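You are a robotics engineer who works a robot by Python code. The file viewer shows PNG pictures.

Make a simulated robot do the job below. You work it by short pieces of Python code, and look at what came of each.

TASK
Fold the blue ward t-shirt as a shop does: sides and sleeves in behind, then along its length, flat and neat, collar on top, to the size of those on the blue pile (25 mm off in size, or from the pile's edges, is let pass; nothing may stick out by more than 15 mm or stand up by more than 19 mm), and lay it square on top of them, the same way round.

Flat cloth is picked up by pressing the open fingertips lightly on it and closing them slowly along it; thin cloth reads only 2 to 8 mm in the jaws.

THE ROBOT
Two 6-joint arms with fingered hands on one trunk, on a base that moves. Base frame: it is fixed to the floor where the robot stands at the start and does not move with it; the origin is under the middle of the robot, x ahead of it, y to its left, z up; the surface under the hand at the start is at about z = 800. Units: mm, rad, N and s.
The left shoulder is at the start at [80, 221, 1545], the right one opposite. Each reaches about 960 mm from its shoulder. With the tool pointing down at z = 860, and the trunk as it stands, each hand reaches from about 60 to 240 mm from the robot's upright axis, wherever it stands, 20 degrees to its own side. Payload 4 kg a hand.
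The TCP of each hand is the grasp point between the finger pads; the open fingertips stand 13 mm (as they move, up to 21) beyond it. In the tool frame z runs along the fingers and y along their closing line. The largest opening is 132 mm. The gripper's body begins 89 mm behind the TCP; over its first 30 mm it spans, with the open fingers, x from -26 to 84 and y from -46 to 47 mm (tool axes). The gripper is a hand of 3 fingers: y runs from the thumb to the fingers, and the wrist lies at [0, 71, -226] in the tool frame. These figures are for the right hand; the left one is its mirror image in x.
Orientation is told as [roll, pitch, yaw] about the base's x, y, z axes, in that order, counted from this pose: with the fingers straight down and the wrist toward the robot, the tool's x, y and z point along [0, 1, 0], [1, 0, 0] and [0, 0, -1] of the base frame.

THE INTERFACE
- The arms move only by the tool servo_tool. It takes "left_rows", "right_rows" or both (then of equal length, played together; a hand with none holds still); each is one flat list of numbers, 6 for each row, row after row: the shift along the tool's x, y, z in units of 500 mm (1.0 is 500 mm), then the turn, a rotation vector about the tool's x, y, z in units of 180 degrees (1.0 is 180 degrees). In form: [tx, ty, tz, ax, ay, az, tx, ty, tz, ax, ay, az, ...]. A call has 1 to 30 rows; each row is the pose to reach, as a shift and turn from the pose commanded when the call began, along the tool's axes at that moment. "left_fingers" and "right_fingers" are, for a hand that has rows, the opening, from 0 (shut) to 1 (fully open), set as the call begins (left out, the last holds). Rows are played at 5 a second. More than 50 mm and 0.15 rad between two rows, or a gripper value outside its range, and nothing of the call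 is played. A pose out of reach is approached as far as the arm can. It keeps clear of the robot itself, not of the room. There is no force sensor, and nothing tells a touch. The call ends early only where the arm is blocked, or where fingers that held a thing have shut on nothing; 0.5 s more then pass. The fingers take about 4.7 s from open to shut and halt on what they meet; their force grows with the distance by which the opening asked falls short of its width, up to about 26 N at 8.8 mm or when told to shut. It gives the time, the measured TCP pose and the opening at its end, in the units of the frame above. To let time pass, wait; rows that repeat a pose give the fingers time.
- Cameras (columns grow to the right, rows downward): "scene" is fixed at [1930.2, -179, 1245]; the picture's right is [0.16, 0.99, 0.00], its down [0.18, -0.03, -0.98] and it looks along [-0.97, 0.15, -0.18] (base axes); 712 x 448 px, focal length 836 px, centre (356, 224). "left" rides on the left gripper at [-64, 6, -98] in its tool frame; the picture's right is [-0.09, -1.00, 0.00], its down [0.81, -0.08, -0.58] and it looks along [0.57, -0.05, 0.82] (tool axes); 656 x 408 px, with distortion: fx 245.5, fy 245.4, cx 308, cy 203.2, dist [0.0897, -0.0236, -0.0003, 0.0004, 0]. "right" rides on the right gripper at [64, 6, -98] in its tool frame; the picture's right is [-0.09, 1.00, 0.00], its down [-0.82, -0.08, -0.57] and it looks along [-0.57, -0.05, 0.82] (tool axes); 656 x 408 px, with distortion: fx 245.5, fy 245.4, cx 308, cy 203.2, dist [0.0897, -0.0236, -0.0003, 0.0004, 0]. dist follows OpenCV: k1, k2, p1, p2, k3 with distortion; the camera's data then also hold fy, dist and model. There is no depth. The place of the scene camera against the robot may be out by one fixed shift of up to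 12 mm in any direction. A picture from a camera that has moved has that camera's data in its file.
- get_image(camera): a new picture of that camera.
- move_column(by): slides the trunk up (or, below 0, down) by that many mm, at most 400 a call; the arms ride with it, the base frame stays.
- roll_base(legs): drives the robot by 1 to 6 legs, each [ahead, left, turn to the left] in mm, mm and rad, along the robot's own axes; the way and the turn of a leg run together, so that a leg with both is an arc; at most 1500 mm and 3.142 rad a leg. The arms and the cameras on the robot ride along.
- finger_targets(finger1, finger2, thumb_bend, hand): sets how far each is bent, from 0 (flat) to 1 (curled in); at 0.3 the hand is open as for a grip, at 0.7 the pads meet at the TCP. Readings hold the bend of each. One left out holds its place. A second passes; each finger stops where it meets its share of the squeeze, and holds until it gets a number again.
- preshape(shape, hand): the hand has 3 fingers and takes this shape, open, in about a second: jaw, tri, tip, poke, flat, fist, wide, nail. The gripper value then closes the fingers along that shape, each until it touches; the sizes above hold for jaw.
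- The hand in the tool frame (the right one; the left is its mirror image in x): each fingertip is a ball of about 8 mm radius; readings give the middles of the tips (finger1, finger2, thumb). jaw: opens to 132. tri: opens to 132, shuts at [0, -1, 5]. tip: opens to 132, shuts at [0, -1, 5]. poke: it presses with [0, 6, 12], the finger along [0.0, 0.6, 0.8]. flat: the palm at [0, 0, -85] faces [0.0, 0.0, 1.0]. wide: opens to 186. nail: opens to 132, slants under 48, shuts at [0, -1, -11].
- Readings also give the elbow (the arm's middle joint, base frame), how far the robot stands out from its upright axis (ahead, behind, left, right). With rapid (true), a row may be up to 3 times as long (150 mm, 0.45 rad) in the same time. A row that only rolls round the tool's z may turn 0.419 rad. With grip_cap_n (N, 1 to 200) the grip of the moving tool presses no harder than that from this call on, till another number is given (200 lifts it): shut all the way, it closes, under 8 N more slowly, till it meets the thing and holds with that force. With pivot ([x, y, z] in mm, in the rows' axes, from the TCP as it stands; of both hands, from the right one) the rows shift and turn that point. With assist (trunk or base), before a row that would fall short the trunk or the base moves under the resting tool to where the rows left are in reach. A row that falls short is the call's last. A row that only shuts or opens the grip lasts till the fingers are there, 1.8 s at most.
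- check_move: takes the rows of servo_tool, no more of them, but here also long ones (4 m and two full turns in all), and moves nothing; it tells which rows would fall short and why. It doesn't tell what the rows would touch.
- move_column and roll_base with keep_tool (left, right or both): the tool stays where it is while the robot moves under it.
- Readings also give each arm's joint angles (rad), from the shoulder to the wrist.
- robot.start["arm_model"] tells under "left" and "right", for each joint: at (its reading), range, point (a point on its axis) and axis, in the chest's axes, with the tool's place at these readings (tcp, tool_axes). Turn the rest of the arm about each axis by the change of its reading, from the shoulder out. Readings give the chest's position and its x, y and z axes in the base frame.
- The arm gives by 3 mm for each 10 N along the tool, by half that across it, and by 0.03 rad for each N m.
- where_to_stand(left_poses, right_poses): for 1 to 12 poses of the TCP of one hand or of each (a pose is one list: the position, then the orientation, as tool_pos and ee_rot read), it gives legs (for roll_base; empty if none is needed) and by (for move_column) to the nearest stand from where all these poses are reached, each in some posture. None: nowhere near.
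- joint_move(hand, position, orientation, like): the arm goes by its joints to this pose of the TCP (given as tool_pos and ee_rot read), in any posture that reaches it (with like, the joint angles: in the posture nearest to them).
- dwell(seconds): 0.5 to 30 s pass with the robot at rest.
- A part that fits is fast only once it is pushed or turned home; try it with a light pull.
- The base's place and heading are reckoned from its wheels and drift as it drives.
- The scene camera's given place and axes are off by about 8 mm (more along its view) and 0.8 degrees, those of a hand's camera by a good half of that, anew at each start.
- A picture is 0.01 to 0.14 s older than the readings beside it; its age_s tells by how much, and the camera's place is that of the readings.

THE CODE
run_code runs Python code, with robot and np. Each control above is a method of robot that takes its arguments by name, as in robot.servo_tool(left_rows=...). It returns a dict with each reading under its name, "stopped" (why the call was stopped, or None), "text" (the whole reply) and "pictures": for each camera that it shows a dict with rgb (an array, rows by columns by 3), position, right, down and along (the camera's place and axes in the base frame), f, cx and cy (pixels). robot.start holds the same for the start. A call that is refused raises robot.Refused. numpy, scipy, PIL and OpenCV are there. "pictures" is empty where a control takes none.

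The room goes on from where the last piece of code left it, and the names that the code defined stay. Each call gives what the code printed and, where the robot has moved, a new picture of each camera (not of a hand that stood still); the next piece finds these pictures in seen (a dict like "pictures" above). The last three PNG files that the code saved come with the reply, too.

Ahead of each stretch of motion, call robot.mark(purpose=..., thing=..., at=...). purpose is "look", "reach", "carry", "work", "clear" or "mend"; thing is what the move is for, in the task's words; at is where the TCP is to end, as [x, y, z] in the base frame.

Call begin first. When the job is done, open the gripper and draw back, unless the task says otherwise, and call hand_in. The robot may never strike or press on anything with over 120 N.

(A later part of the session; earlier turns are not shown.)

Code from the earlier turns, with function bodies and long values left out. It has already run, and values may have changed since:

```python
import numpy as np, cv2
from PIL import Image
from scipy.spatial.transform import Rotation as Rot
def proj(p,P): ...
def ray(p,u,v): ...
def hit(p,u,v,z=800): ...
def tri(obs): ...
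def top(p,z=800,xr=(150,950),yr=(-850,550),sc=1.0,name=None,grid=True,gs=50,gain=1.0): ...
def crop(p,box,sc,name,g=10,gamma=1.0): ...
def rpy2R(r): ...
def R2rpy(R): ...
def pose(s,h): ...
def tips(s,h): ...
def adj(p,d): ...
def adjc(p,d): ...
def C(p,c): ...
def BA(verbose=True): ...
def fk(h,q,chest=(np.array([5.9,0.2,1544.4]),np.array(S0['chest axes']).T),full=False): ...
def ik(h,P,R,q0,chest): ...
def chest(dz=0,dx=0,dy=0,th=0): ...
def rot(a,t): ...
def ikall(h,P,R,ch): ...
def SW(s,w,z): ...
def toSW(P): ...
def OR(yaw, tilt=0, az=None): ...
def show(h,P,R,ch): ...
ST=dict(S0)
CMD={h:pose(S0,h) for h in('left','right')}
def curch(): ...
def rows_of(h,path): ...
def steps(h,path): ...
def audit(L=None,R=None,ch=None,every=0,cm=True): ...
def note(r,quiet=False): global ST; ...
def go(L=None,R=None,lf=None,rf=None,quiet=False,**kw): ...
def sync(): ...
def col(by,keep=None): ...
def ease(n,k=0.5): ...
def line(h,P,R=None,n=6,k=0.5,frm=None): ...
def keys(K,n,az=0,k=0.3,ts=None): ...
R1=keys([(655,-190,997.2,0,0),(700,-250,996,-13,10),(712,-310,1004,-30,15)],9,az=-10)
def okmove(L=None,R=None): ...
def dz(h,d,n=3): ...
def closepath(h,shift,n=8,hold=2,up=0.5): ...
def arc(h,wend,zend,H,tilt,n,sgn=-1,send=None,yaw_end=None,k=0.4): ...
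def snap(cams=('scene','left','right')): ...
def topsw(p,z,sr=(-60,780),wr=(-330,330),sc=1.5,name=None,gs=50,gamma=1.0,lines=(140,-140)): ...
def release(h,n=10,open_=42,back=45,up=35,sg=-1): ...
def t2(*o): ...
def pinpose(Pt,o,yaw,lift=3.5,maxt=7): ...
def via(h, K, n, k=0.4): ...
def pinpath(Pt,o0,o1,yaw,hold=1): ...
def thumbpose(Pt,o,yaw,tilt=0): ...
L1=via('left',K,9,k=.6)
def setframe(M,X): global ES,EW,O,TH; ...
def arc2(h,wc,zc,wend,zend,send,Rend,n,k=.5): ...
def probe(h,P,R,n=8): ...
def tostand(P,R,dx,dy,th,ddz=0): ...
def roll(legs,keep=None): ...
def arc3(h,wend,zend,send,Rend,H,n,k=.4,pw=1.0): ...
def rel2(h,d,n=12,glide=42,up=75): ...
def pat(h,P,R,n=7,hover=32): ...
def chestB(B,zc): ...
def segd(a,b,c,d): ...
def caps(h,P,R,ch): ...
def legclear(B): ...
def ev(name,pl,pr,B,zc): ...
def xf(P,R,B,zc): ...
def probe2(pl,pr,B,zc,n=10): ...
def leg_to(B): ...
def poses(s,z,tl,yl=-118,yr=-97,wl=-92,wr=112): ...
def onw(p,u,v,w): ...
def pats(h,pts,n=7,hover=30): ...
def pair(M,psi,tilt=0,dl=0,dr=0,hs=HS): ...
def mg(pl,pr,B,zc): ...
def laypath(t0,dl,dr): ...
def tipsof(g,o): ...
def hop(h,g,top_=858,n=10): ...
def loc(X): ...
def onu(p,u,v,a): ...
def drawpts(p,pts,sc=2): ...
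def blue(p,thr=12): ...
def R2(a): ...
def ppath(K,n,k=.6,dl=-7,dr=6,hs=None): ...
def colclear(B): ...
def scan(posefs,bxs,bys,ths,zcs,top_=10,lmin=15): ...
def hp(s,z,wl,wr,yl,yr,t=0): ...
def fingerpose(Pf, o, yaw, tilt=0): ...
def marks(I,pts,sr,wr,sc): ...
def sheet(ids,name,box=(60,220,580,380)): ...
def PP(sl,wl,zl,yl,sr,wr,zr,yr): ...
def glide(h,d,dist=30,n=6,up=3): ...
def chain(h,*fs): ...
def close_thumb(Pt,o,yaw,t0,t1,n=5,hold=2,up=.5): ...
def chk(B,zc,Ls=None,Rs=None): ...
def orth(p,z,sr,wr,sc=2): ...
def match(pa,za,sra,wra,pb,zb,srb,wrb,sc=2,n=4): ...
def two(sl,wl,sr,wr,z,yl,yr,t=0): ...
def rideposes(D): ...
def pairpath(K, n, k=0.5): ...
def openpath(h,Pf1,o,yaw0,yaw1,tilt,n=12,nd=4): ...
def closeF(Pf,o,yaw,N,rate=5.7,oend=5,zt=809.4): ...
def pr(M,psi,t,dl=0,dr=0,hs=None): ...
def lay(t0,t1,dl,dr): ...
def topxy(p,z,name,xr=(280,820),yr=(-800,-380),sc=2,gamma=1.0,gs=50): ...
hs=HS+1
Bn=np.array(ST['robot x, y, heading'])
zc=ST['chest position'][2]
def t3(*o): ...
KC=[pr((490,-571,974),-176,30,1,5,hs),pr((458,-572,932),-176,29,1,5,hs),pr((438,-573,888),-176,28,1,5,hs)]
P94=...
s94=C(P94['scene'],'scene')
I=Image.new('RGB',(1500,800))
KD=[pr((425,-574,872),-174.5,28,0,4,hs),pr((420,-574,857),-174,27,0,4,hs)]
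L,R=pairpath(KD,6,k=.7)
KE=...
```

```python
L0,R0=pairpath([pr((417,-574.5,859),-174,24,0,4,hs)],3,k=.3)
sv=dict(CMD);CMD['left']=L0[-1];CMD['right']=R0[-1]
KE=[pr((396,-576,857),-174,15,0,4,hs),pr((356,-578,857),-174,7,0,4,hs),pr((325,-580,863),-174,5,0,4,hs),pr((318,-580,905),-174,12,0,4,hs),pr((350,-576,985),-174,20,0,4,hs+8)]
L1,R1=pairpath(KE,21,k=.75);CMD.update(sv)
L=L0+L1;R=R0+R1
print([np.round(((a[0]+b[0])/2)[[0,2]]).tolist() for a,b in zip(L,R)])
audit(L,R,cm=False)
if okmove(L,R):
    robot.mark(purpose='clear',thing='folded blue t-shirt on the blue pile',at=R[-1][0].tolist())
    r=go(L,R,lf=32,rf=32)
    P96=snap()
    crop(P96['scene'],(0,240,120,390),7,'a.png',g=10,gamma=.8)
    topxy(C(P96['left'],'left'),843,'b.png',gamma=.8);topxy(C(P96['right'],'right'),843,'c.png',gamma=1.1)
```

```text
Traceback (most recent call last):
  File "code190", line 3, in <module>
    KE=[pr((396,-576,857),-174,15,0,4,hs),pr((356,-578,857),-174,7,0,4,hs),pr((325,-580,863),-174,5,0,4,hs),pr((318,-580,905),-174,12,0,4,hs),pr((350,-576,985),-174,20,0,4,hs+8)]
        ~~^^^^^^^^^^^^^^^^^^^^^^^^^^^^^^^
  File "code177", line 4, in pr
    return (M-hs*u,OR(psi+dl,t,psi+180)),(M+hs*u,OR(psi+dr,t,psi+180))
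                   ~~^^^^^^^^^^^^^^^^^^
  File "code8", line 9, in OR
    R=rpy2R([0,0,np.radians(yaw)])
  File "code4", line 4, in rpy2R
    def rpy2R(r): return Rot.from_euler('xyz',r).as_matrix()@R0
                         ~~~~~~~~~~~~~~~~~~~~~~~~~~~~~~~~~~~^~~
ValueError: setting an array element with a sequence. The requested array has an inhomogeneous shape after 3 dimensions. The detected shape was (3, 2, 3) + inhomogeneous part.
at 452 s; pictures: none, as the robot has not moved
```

```python
R0=np.array([[0,1,0],[1,0,0],[0,0,-1.]]);CMD.update(sv)
print([ (h,np.round(CMD[h][0]-pose(ST,h)[0],1).tolist(),round(Rot.from_matrix(CMD[h][1].T@pose(ST,h)[1]).magnitude(),3)) for h in CMD])
La,Ra=pairpath([pr((417,-574.5,859),-174,24,0,4,hs)],3,k=.3)
sv=dict(CMD);CMD['left']=La[-1];CMD['right']=Ra[-1]
KE=[pr((396,-576,857),-174,15,0,4,hs),pr((356,-578,857),-174,7,0,4,hs),pr((325,-580,863),-174,5,0,4,hs),pr((318,-580,905),-174,12,0,4,hs),pr((350,-576,985),-174,20,0,4,hs+8)]
Lb,Rb=pairpath(KE,21,k=.75);CMD.update(sv)
L=La+Lb;R=Ra+Rb
print([np.round(((a[0]+b[0])/2)[[0,2]]).tolist() for a,b in zip(L,R)])
audit(L,R,cm=False)
if max(np.linalg.norm(CMD[h][0]-pose(ST,h)[0]) for h in CMD)<2 and okmove(L,R):
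    robot.mark(purpose='clear',thing='folded blue t-shirt on the blue pile',at=R[-1][0].tolist())
    r=go(L,R,lf=32,rf=32)
    P96=snap()
    crop(P96['scene'],(0,240,120,390),7,'a.png',g=10,gamma=.8)
    topxy(C(P96['left'],'left'),843,'b.png',gamma=.8);topxy(C(P96['right'],'right'),843,'c.png',gamma=1.1)
```

```text
[('left', [-0.3, -0.5, -0.3], 0.005), ('right', [-0.2, -0.8, -0.5], 0.003)]
[[419.0, 858.0], [418.0, 858.0], [417.0, 859.0], [416.0, 859.0], [413.0, 858.0], [409.0, 858.0], [403.0, 857.0], [395.0, 857.0], [384.0, 857.0], [369.0, 857.0], [354.0, 857.0], [336.0, 859.0], [325.0, 863.0], [321.0, 875.0], [318.0, 894.0], [318.0, 910.0], [320.0, 924.0], [323.0, 937.0], [327.0, 949.0], [333.0, 959.0], [338.0, 968.0], [343.0, 976.0], [347.0, 981.0], [350.0, 985.0]]
left 24 step 18.5 0.048 min margin 0.49 at 22 max dq 0.06
right 24 step 18.5 0.048 min margin 0.80 at 23 max dq 0.09
t 461.0 stopped None chest [-35.6, -263.2, 1566.8] base [-36.4, -261.2, -0.371]
  left [ 338.8 -467.1  985.1] err [0.2 0.1 0.1] [-0.003 -0.004  0.   ] w 31.5 tips [[23.3, 5.1], [24.0, 4.5], [-25.6, 3.6]] low [964.2 964.6 982.6]
  right [ 362.2 -683.6  985.3] err [0.8 1.2 0.3] [ 0.001  0.005 -0.002] w 32.9 tips [[24.1, 5.2], [23.5, 5.4], [-25.0, 4.3]] low [964.5 964.  981.7]
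at 461 s; pictures: scene, right, left, a.png, b.png, c.png
```

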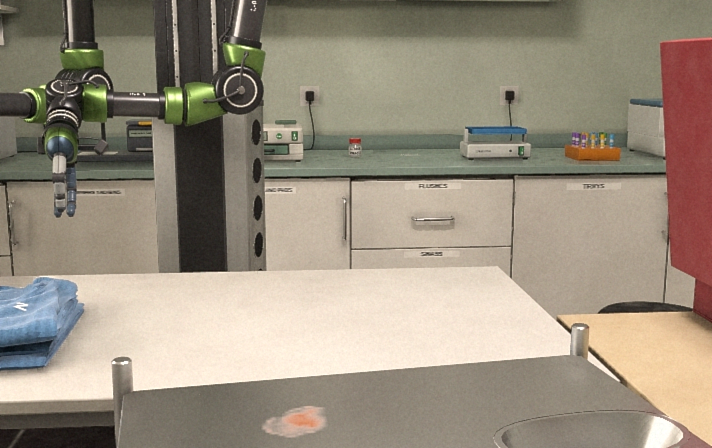

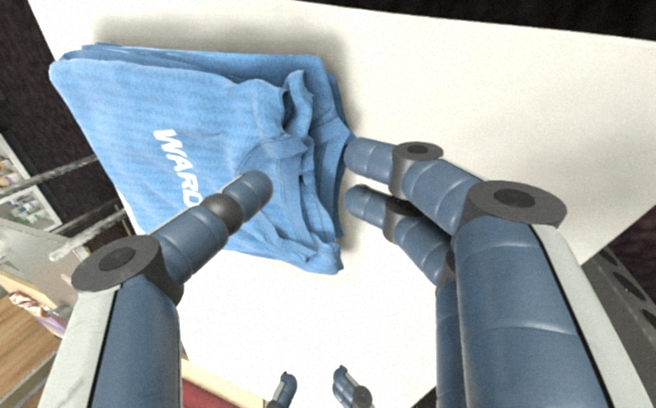

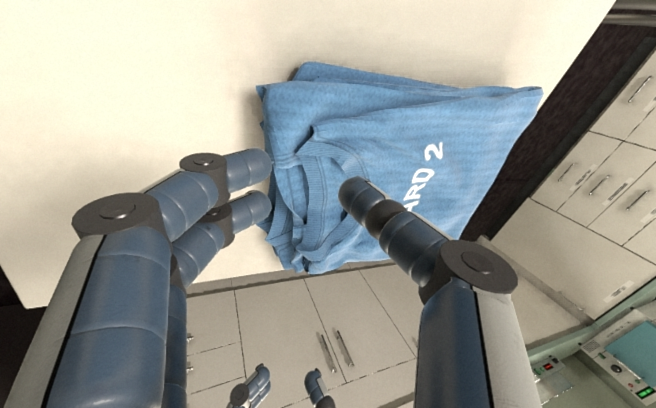

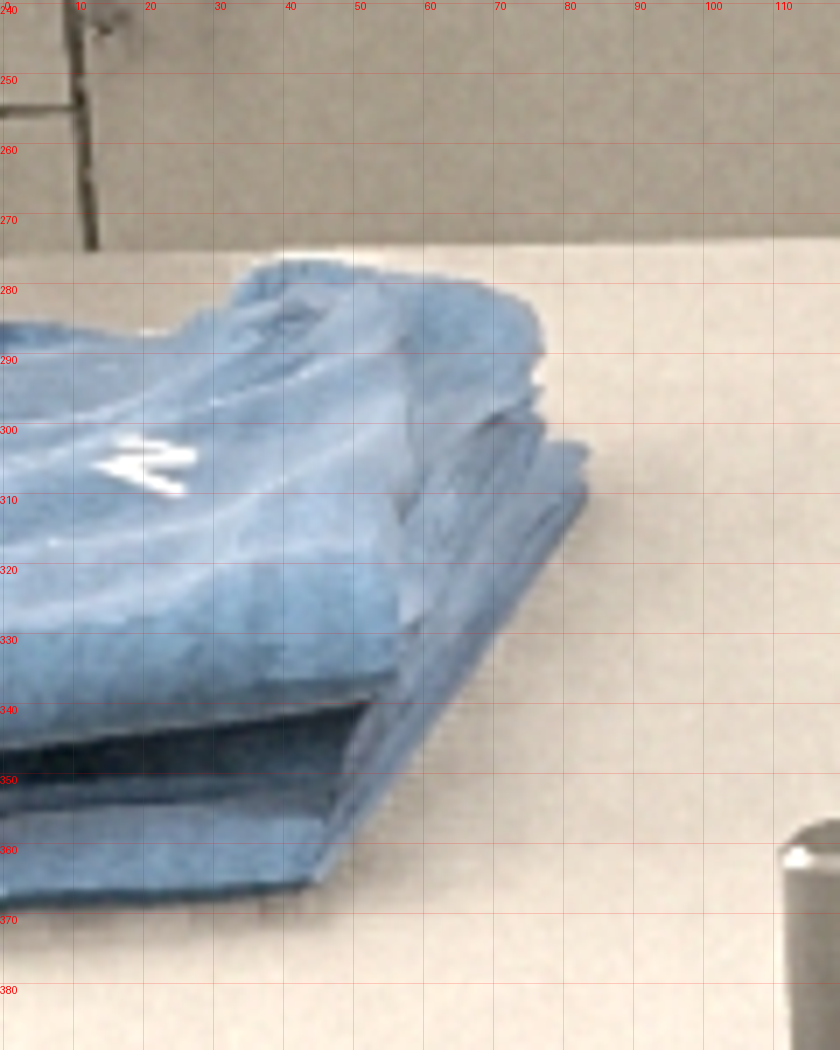

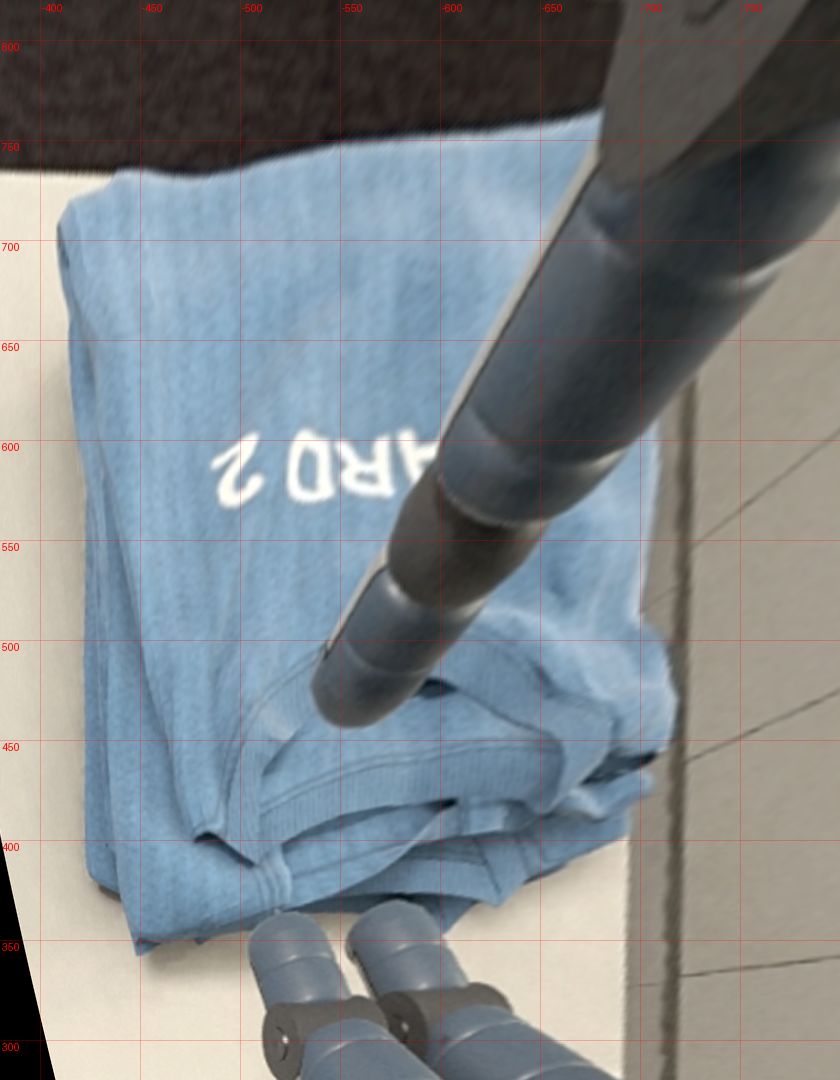

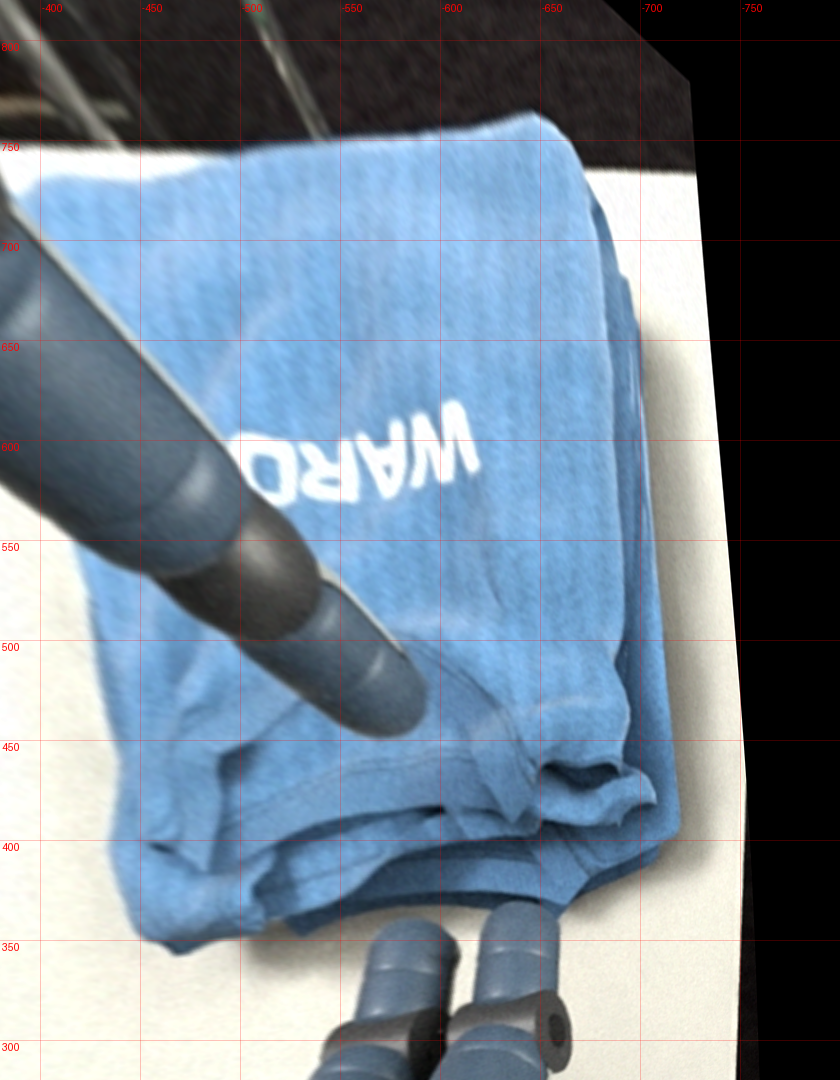

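```python
crop(P96['left'],(240,50,560,290),5,'a.png',g=20,gamma=.75)
crop(P96['right'],(40,30,370,290),5,'b.png',g=20,gamma=1.25)
l96=C(P96['left'],'left');r96=C(P96['right'],'right');print(l96['position'],r96['position'])
```

```text
[ 295.273 -407.046 1075.338] [ 332.868 -749.21  1076.119]
at 461 s; pictures: a.png, b.png
```

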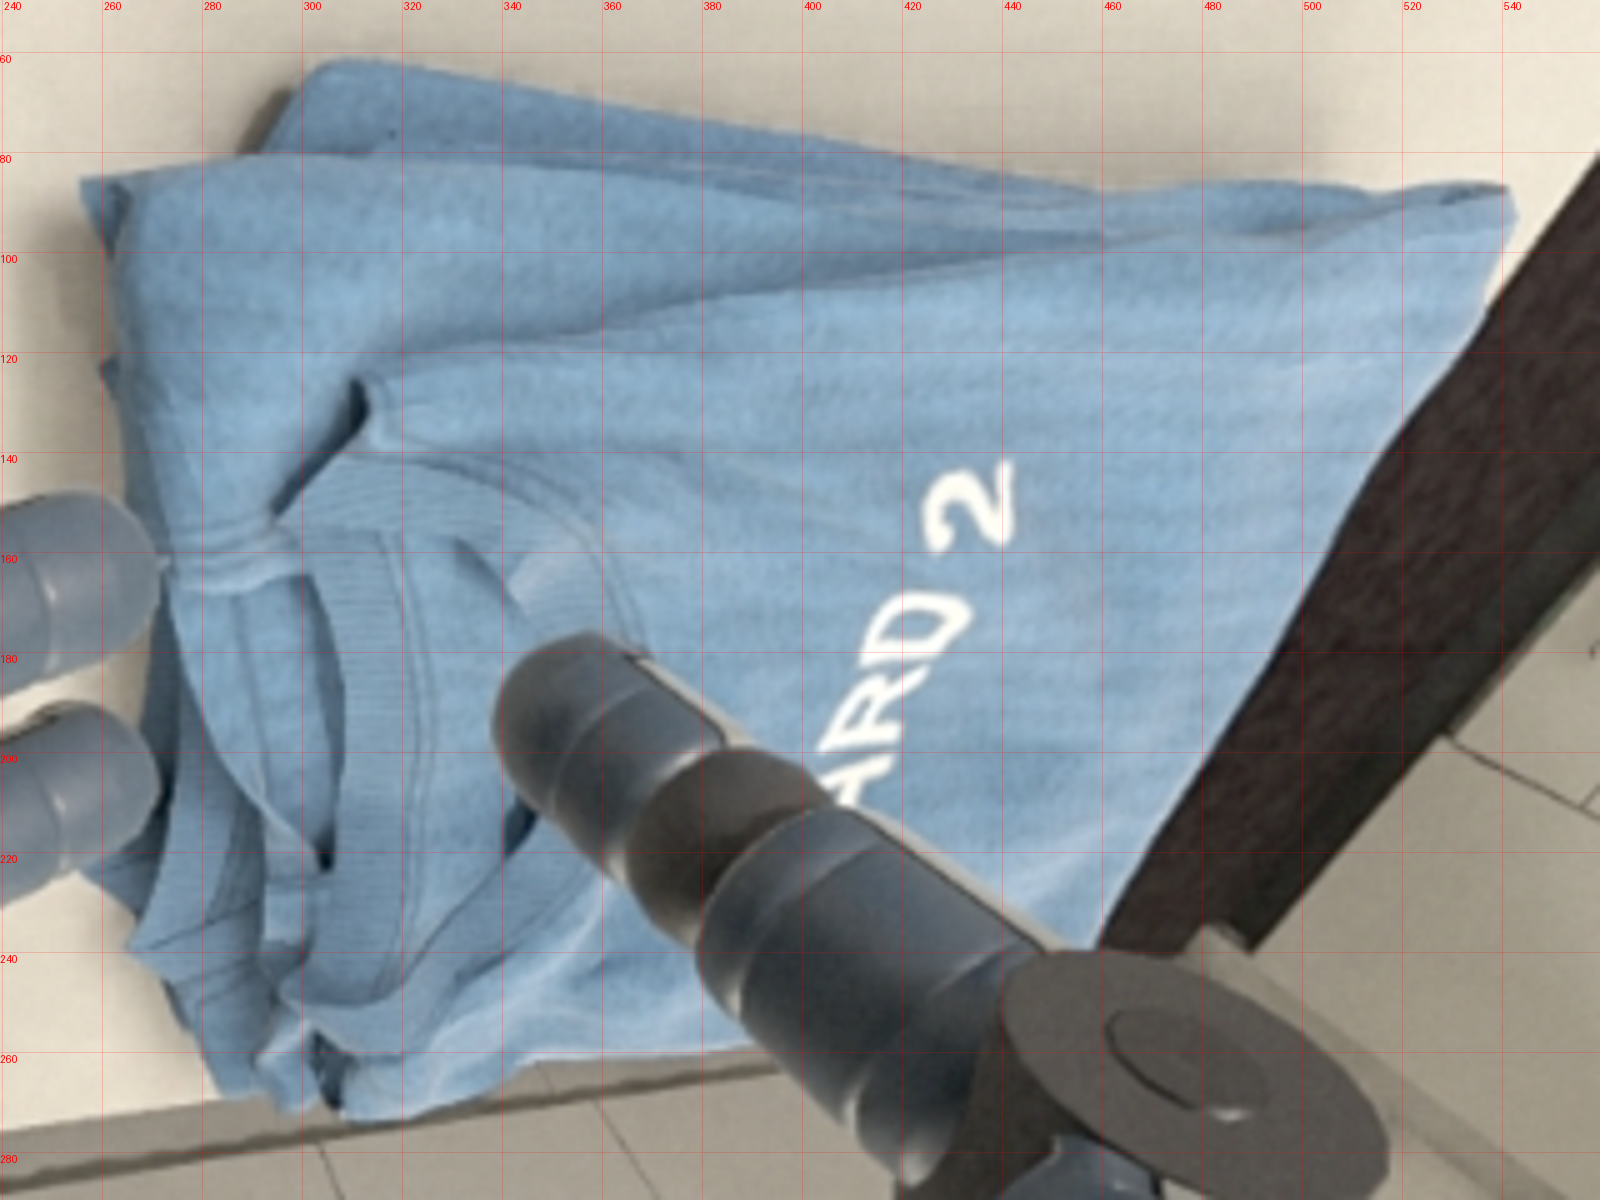

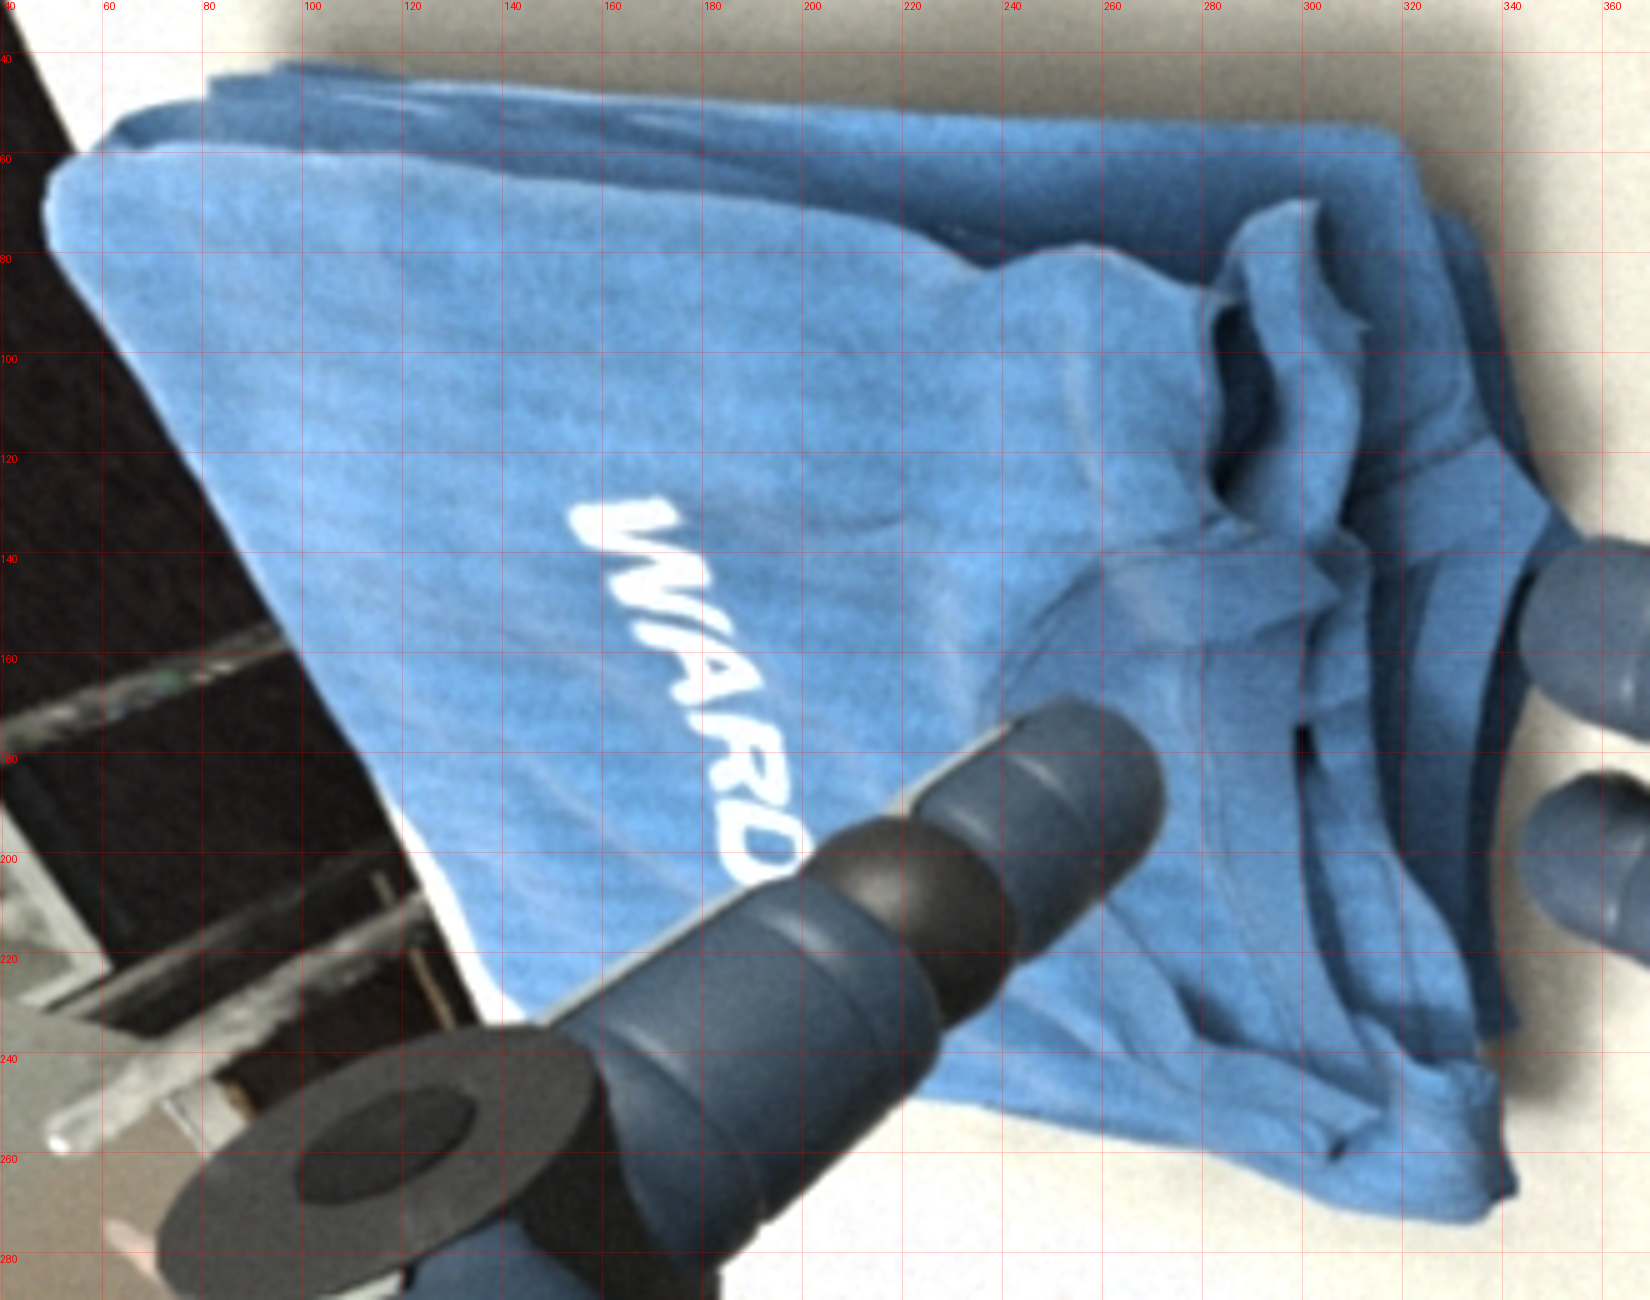

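```python
for n,a,b in [('L tip',(294,154),(316,252)),('R tip',(296,247),(307,149)),('L shoulder',(311,127),(305,261)),('hem L',(256,86),(343,267)),('neck gap',(305,222),(300,176)),('D',(423,172),(191,199)),('R letter',(416,188),(188,179)),('hem R',(296,272),(303,70)),('R shoulder',(308,271),(285,90)),('flapL end',(274,167),(334,243)),('pile tip R',(265,239),(349,131)),('front neck L',(332,158),(279,238)),('R band',(321,251),(277,158))]:
    print(n,t3((l96,*a),(r96,*b)))
```

```text
L tip ([380.7, -501.4, 859.4], [[-0.0, 0.0], [-0.0, -0.0]])
R tip ([407.7, -639.7, 852.7], [[-1.0, -0.0], [-1.4, 0.1]])
L shoulder ([394.6, -474.2, 857.3], [[0.4, 0.1], [0.3, -0.0]])
hem L ([344.7, -451.4, 827.3], [[-1.4, -0.1], [-0.8, -0.1]])
neck gap ([415.7, -601.8, 846.4], [[-1.1, -0.1], [-1.2, 0.1]])
D ([573.2, -524.4, 854.2], [[1.5, 0.4], [1.4, -0.4]])
R letter ([578.9, -552.4, 848.3], [[-0.4, -0.1], [-0.4, 0.1]])
hem R ([422.2, -706.9, 840.7], [[-1.7, -0.1], [-2.9, 0.2]])
R shoulder ([434.0, -691.4, 854.3], [[-1.9, -0.2], [-3.2, 0.2]])
flapL end ([362.3, -519.7, 852.3], [[-1.8, -0.0], [-1.5, -0.1]])
pile tip R ([373.9, -653.1, 817.0], [[-1.1, 0.1], [-1.5, -0.0]])
front neck L ([430.6, -505.9, 857.5], [[3.9, 0.7], [3.1, -0.4]])
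R band ([433.8, -631.7, 872.2], [[-2.1, -0.3], [-2.7, 0.3]])
at 461 s; pictures: none, as the robot has not moved
```

```python
import inspect
P97=snap()
print(CMD['left'][0],CMD['right'][0])
l97=C(P97['left'],'left');r97=C(P97['right'],'right')
Image.fromarray(np.vstack([P97['left']['rgb'],P97['right']['rgb']])).resize((1312,1632),Image.BICUBIC).save('a.png')
a=topxy(l97,845,None);b=topxy(r97,845,None)
I=Image.new('RGB',(a.width*2,a.height));I.paste(a,(0,0));I.paste(b,(a.width,0));I.save('b.png')
crop(P97['scene'],(0,230,240,400),5,'c.png',g=0)
```

```text
[ 338.566 -467.212  985.   ] [ 361.434 -684.788  985.   ]
at 461 s; pictures: a.png, b.png, c.png
```

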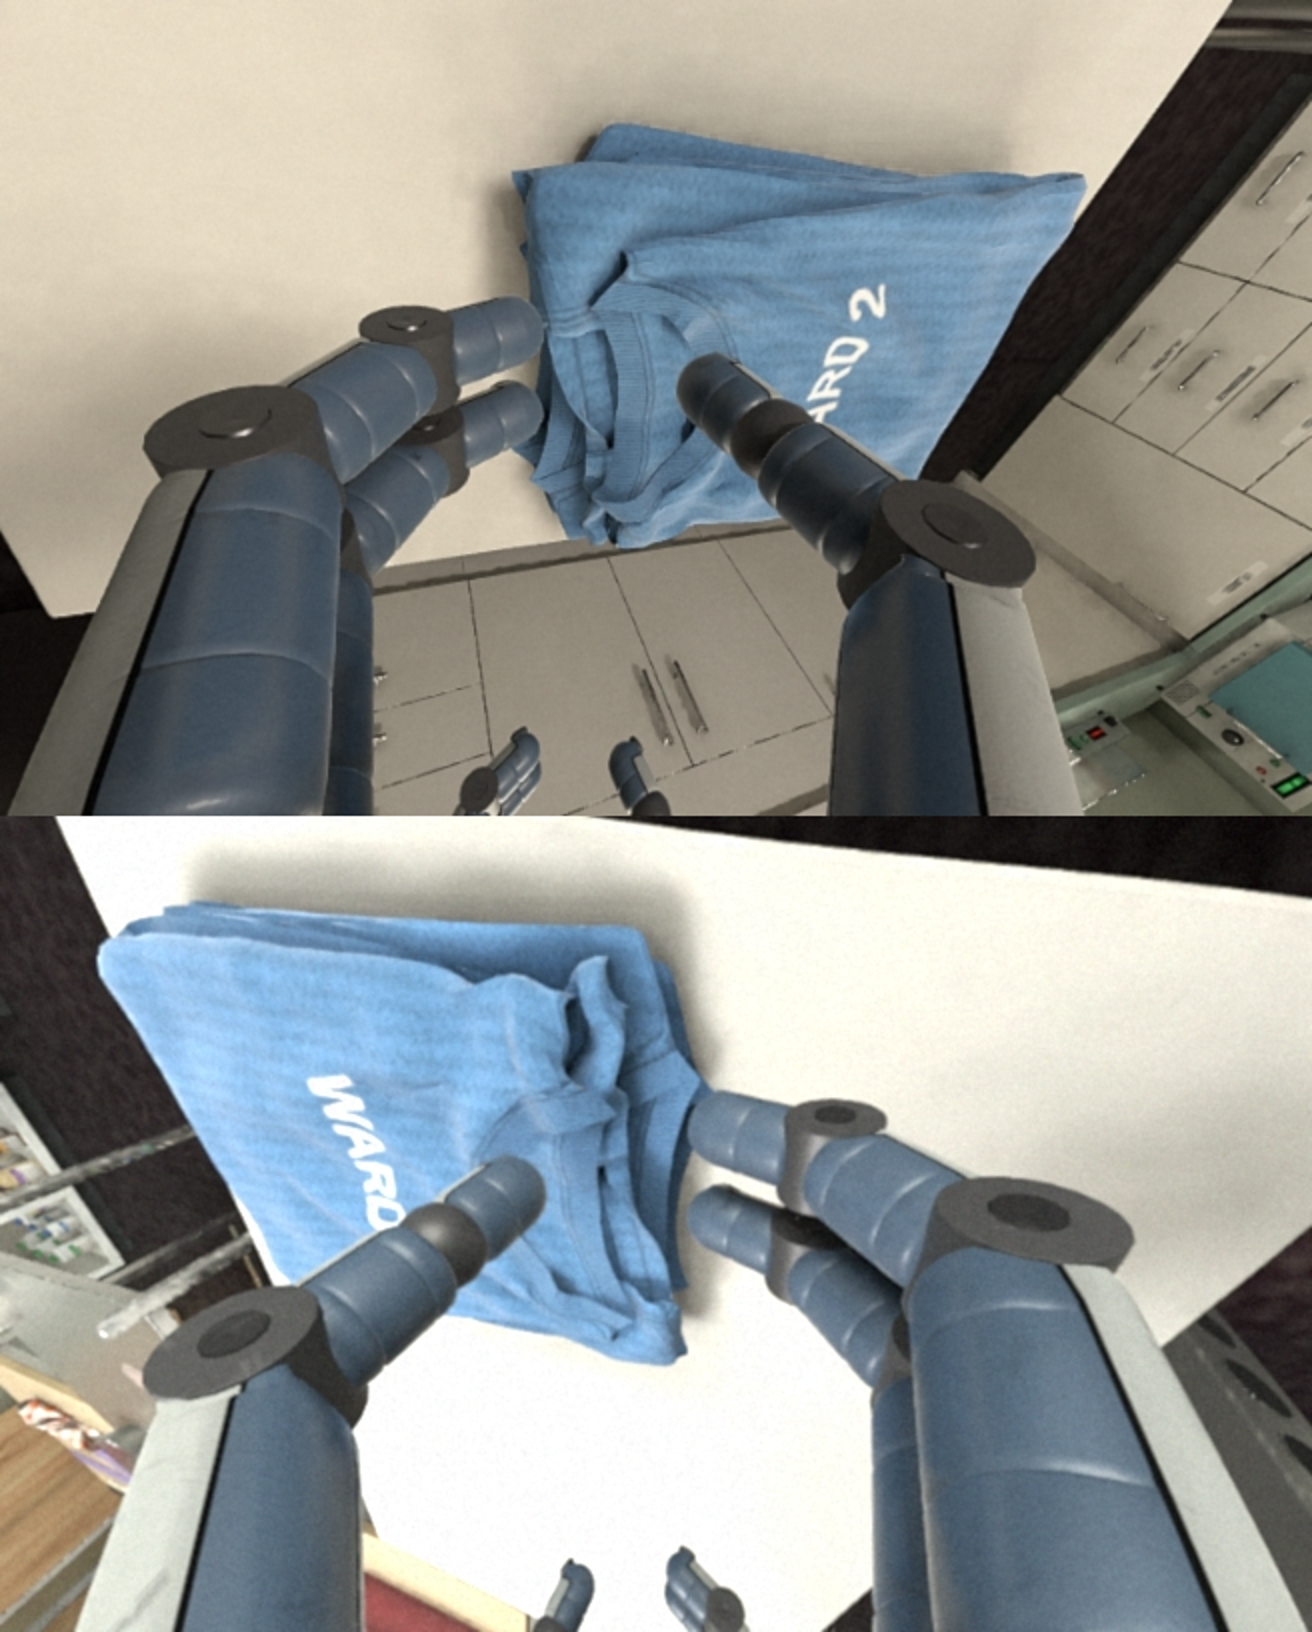

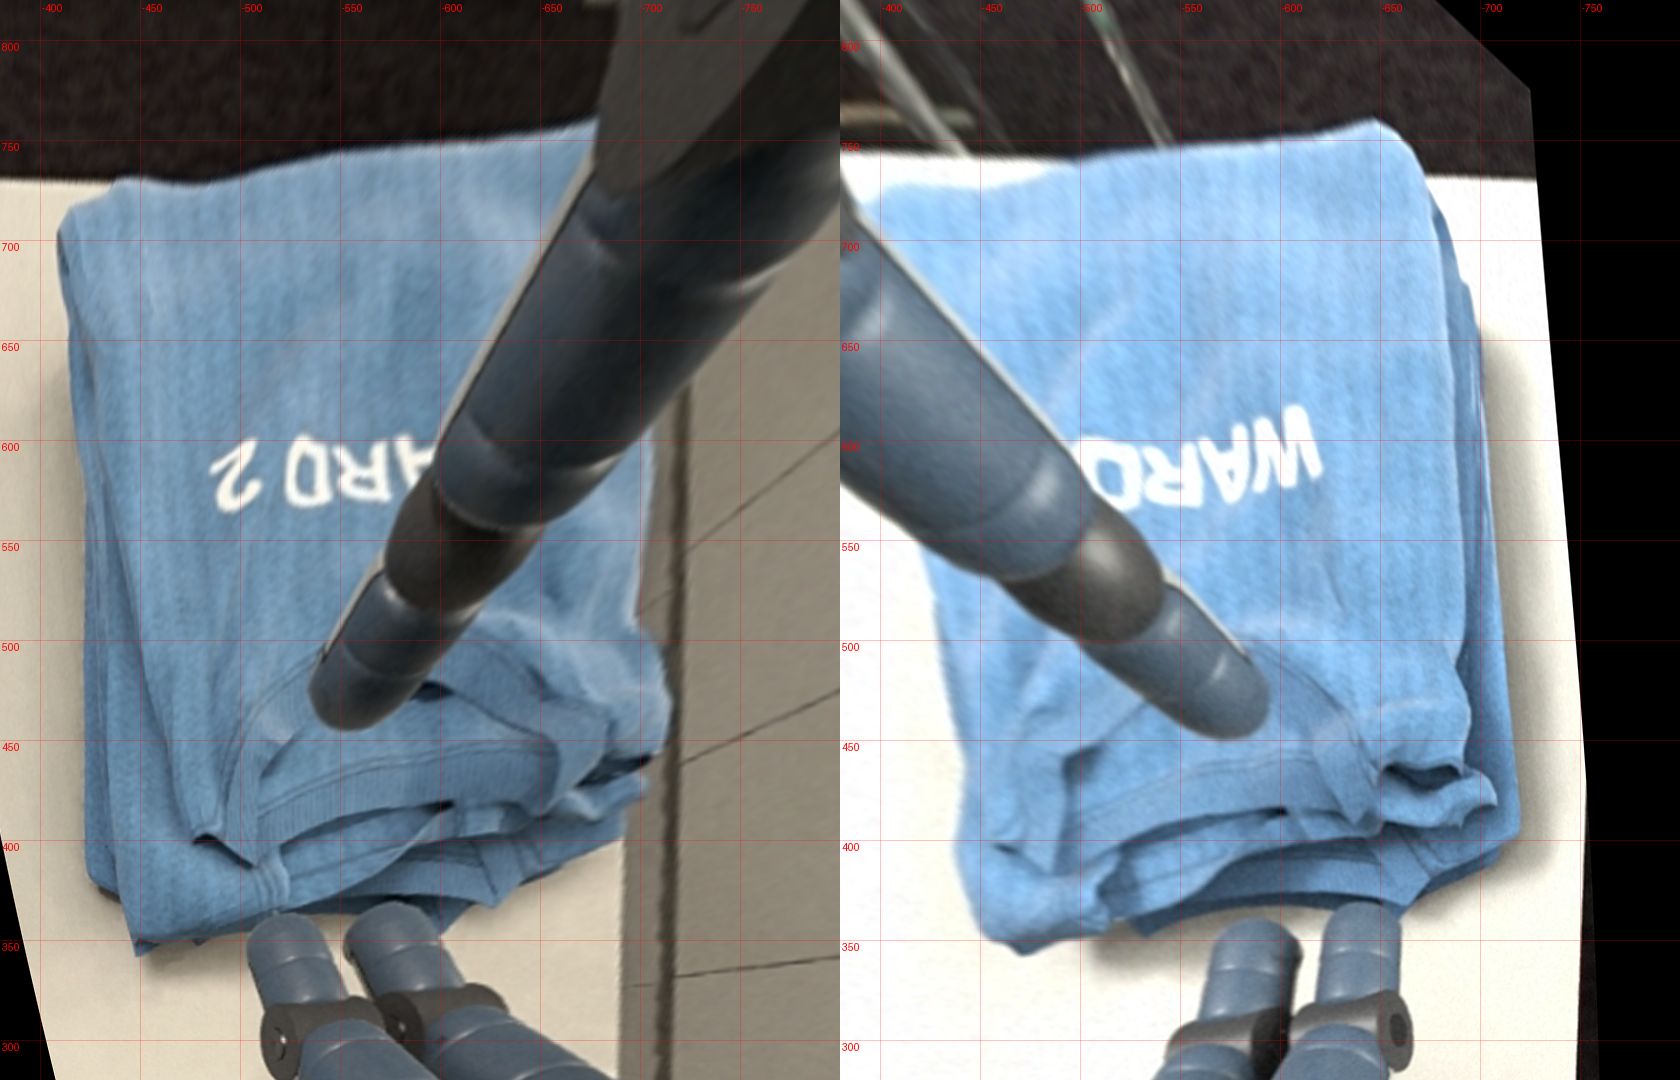

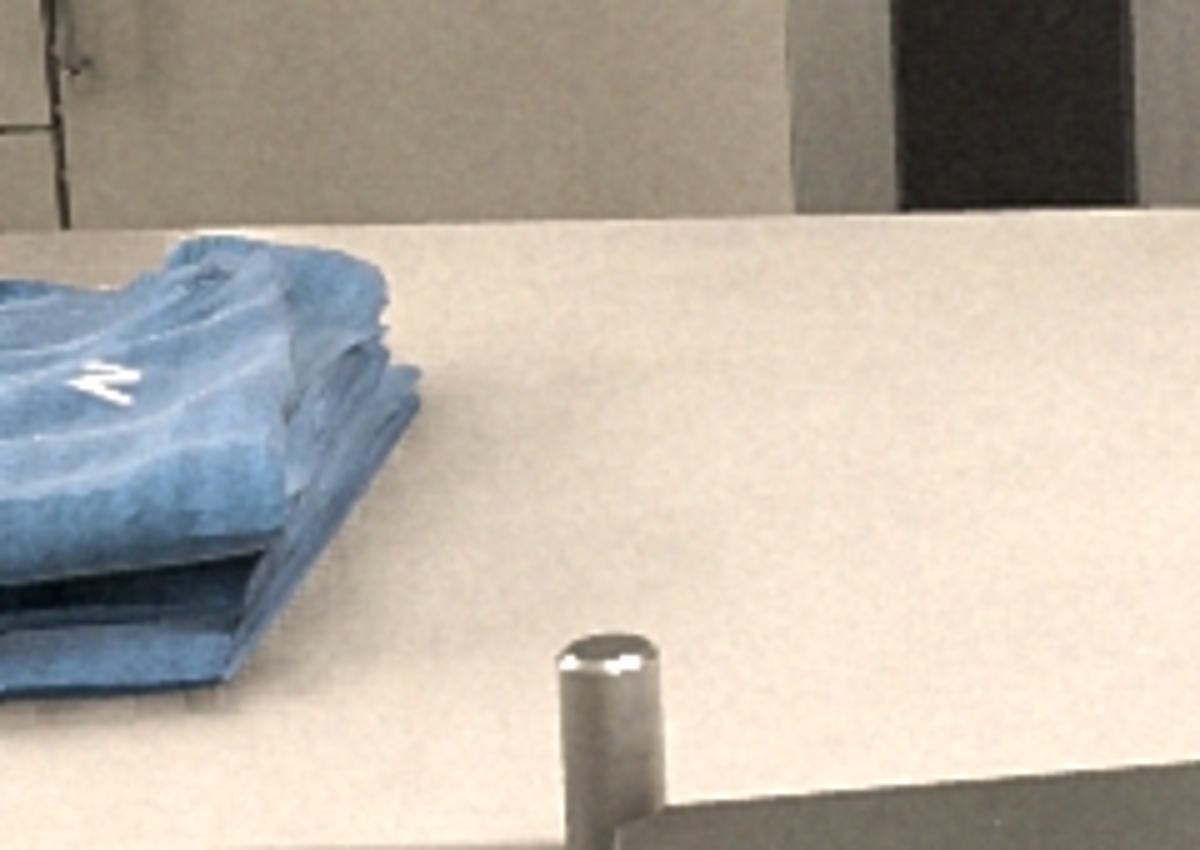

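```python
crop(l97,(245,50,405,285),6,'a.png',g=10,gamma=0.8)
crop(r97,(215,40,375,285),6,'b.png',g=10,gamma=1.3)
crop(P97['scene'],(0,265,110,380),9,'c.png',g=10,gamma=0.8)
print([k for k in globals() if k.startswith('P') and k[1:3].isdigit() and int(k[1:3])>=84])
```

```text
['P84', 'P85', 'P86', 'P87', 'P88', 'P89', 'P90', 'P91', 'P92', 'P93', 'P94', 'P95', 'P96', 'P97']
at 461 s; pictures: a.png, b.png, c.png
```

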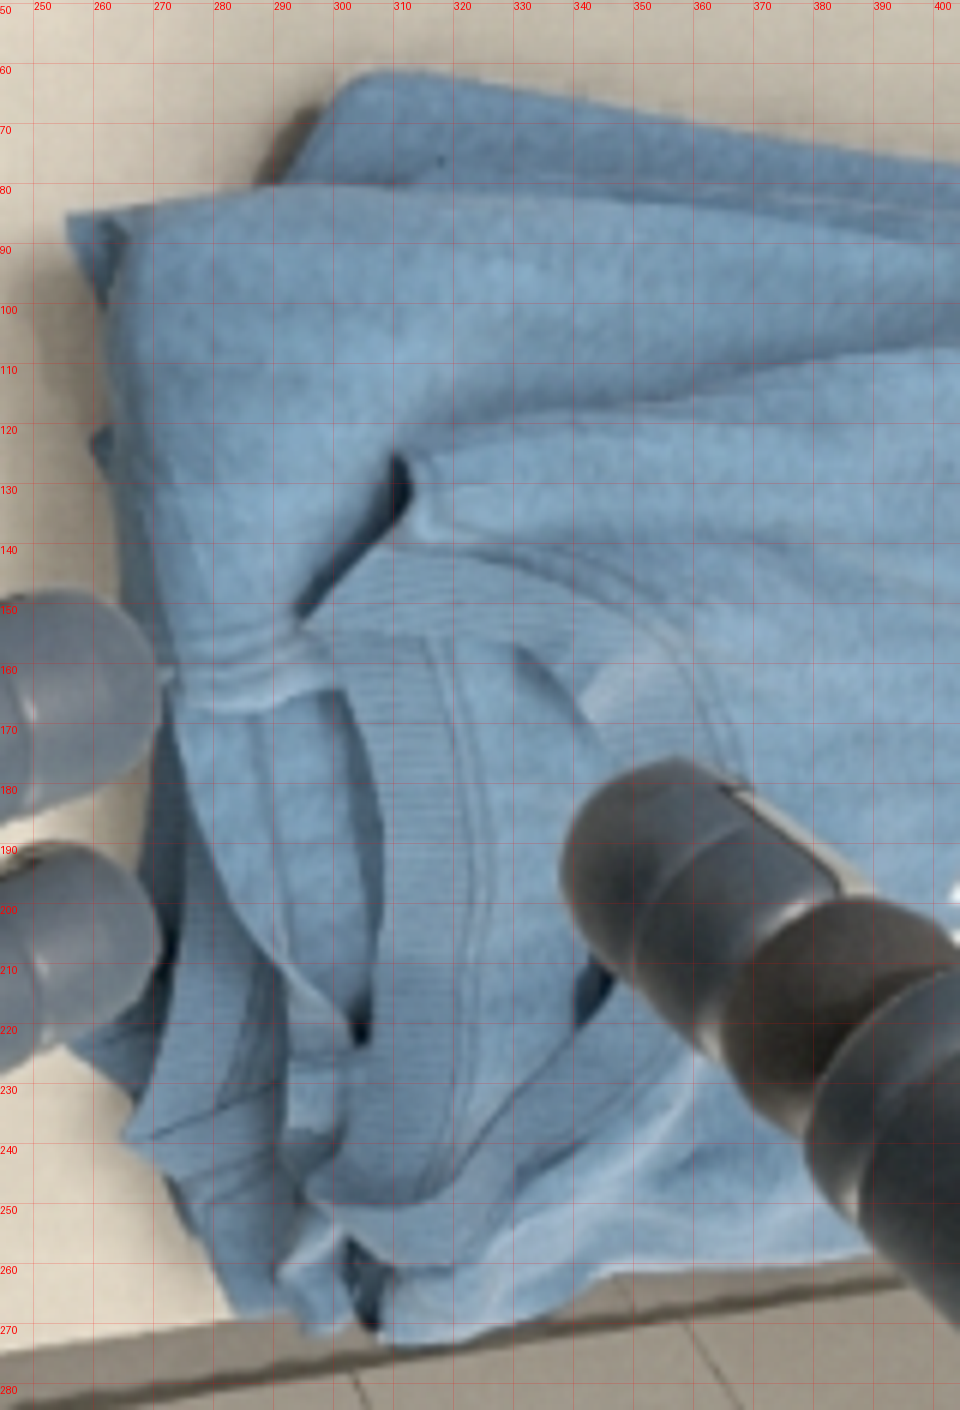

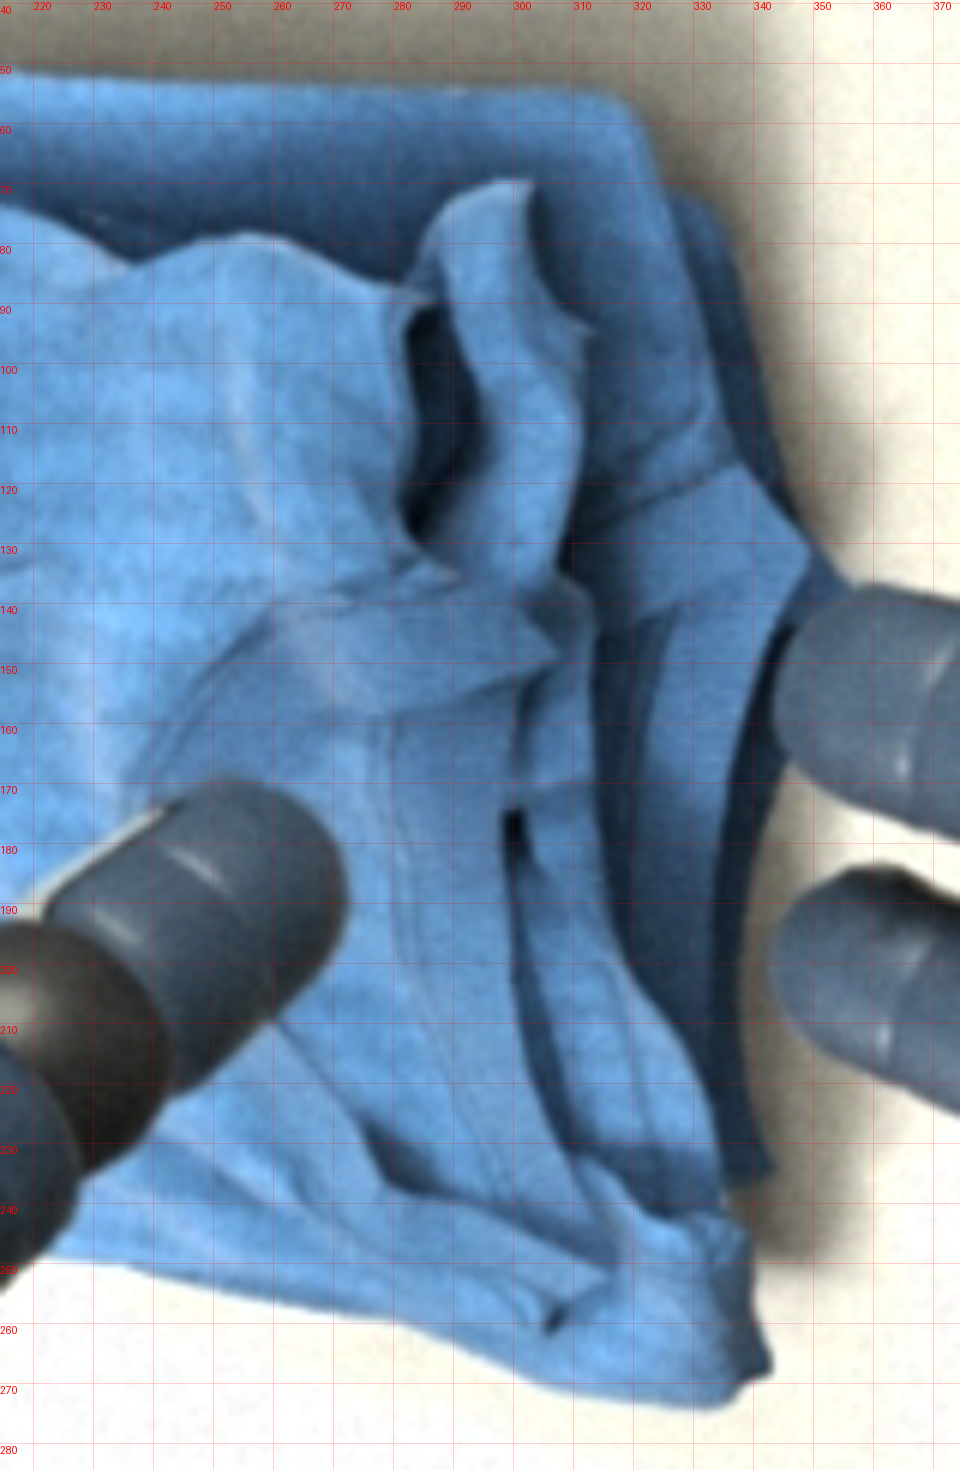

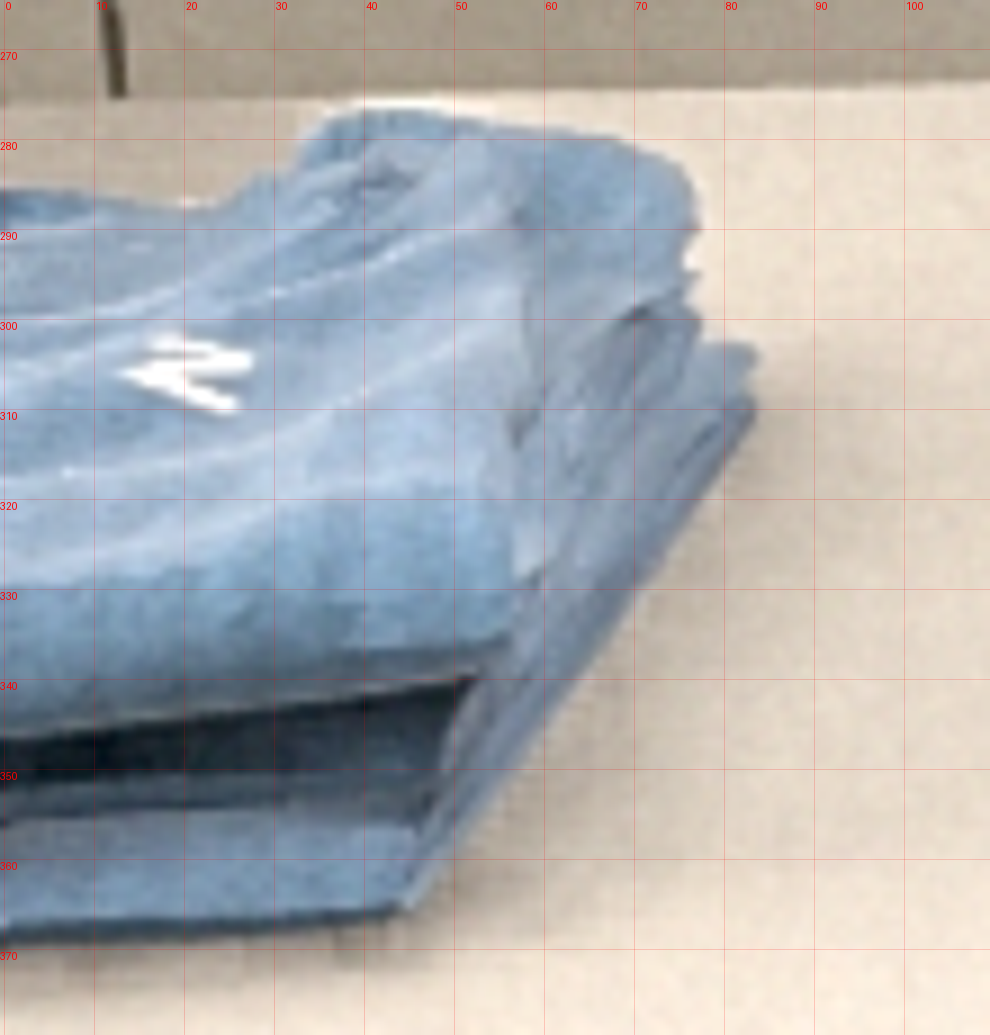

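```python
def mont(keys,cams=('left','right'),name='a.png'):
    rows=[]
    for k in keys:
        P=globals()[k]
        rows.append(np.hstack([P[c]['rgb'] if c in P else np.zeros((408,656,3),np.uint8) for c in cams]))
    Image.fromarray(np.vstack(rows)).save(name)
mont(['P86','P87','P88','P89'],name='a.png')
mont(['P92','P93','P94','P95'],name='b.png')
ims=[np.array(crop(globals()[k]['scene'],(0,60,200,400),2,'t.png',g=0)) for k in ['P90','P91','P92','P93','P94','P95']]
Image.fromarray(np.vstack([np.hstack(ims[:3]),np.hstack(ims[3:])])).save('c.png')
Image.open('a.png').save('a.png');Image.open('b.png').save('b.png');Image.open('c.png').save('c.png')
```

```text
at 461 s; pictures: a.png, b.png, c.png
```

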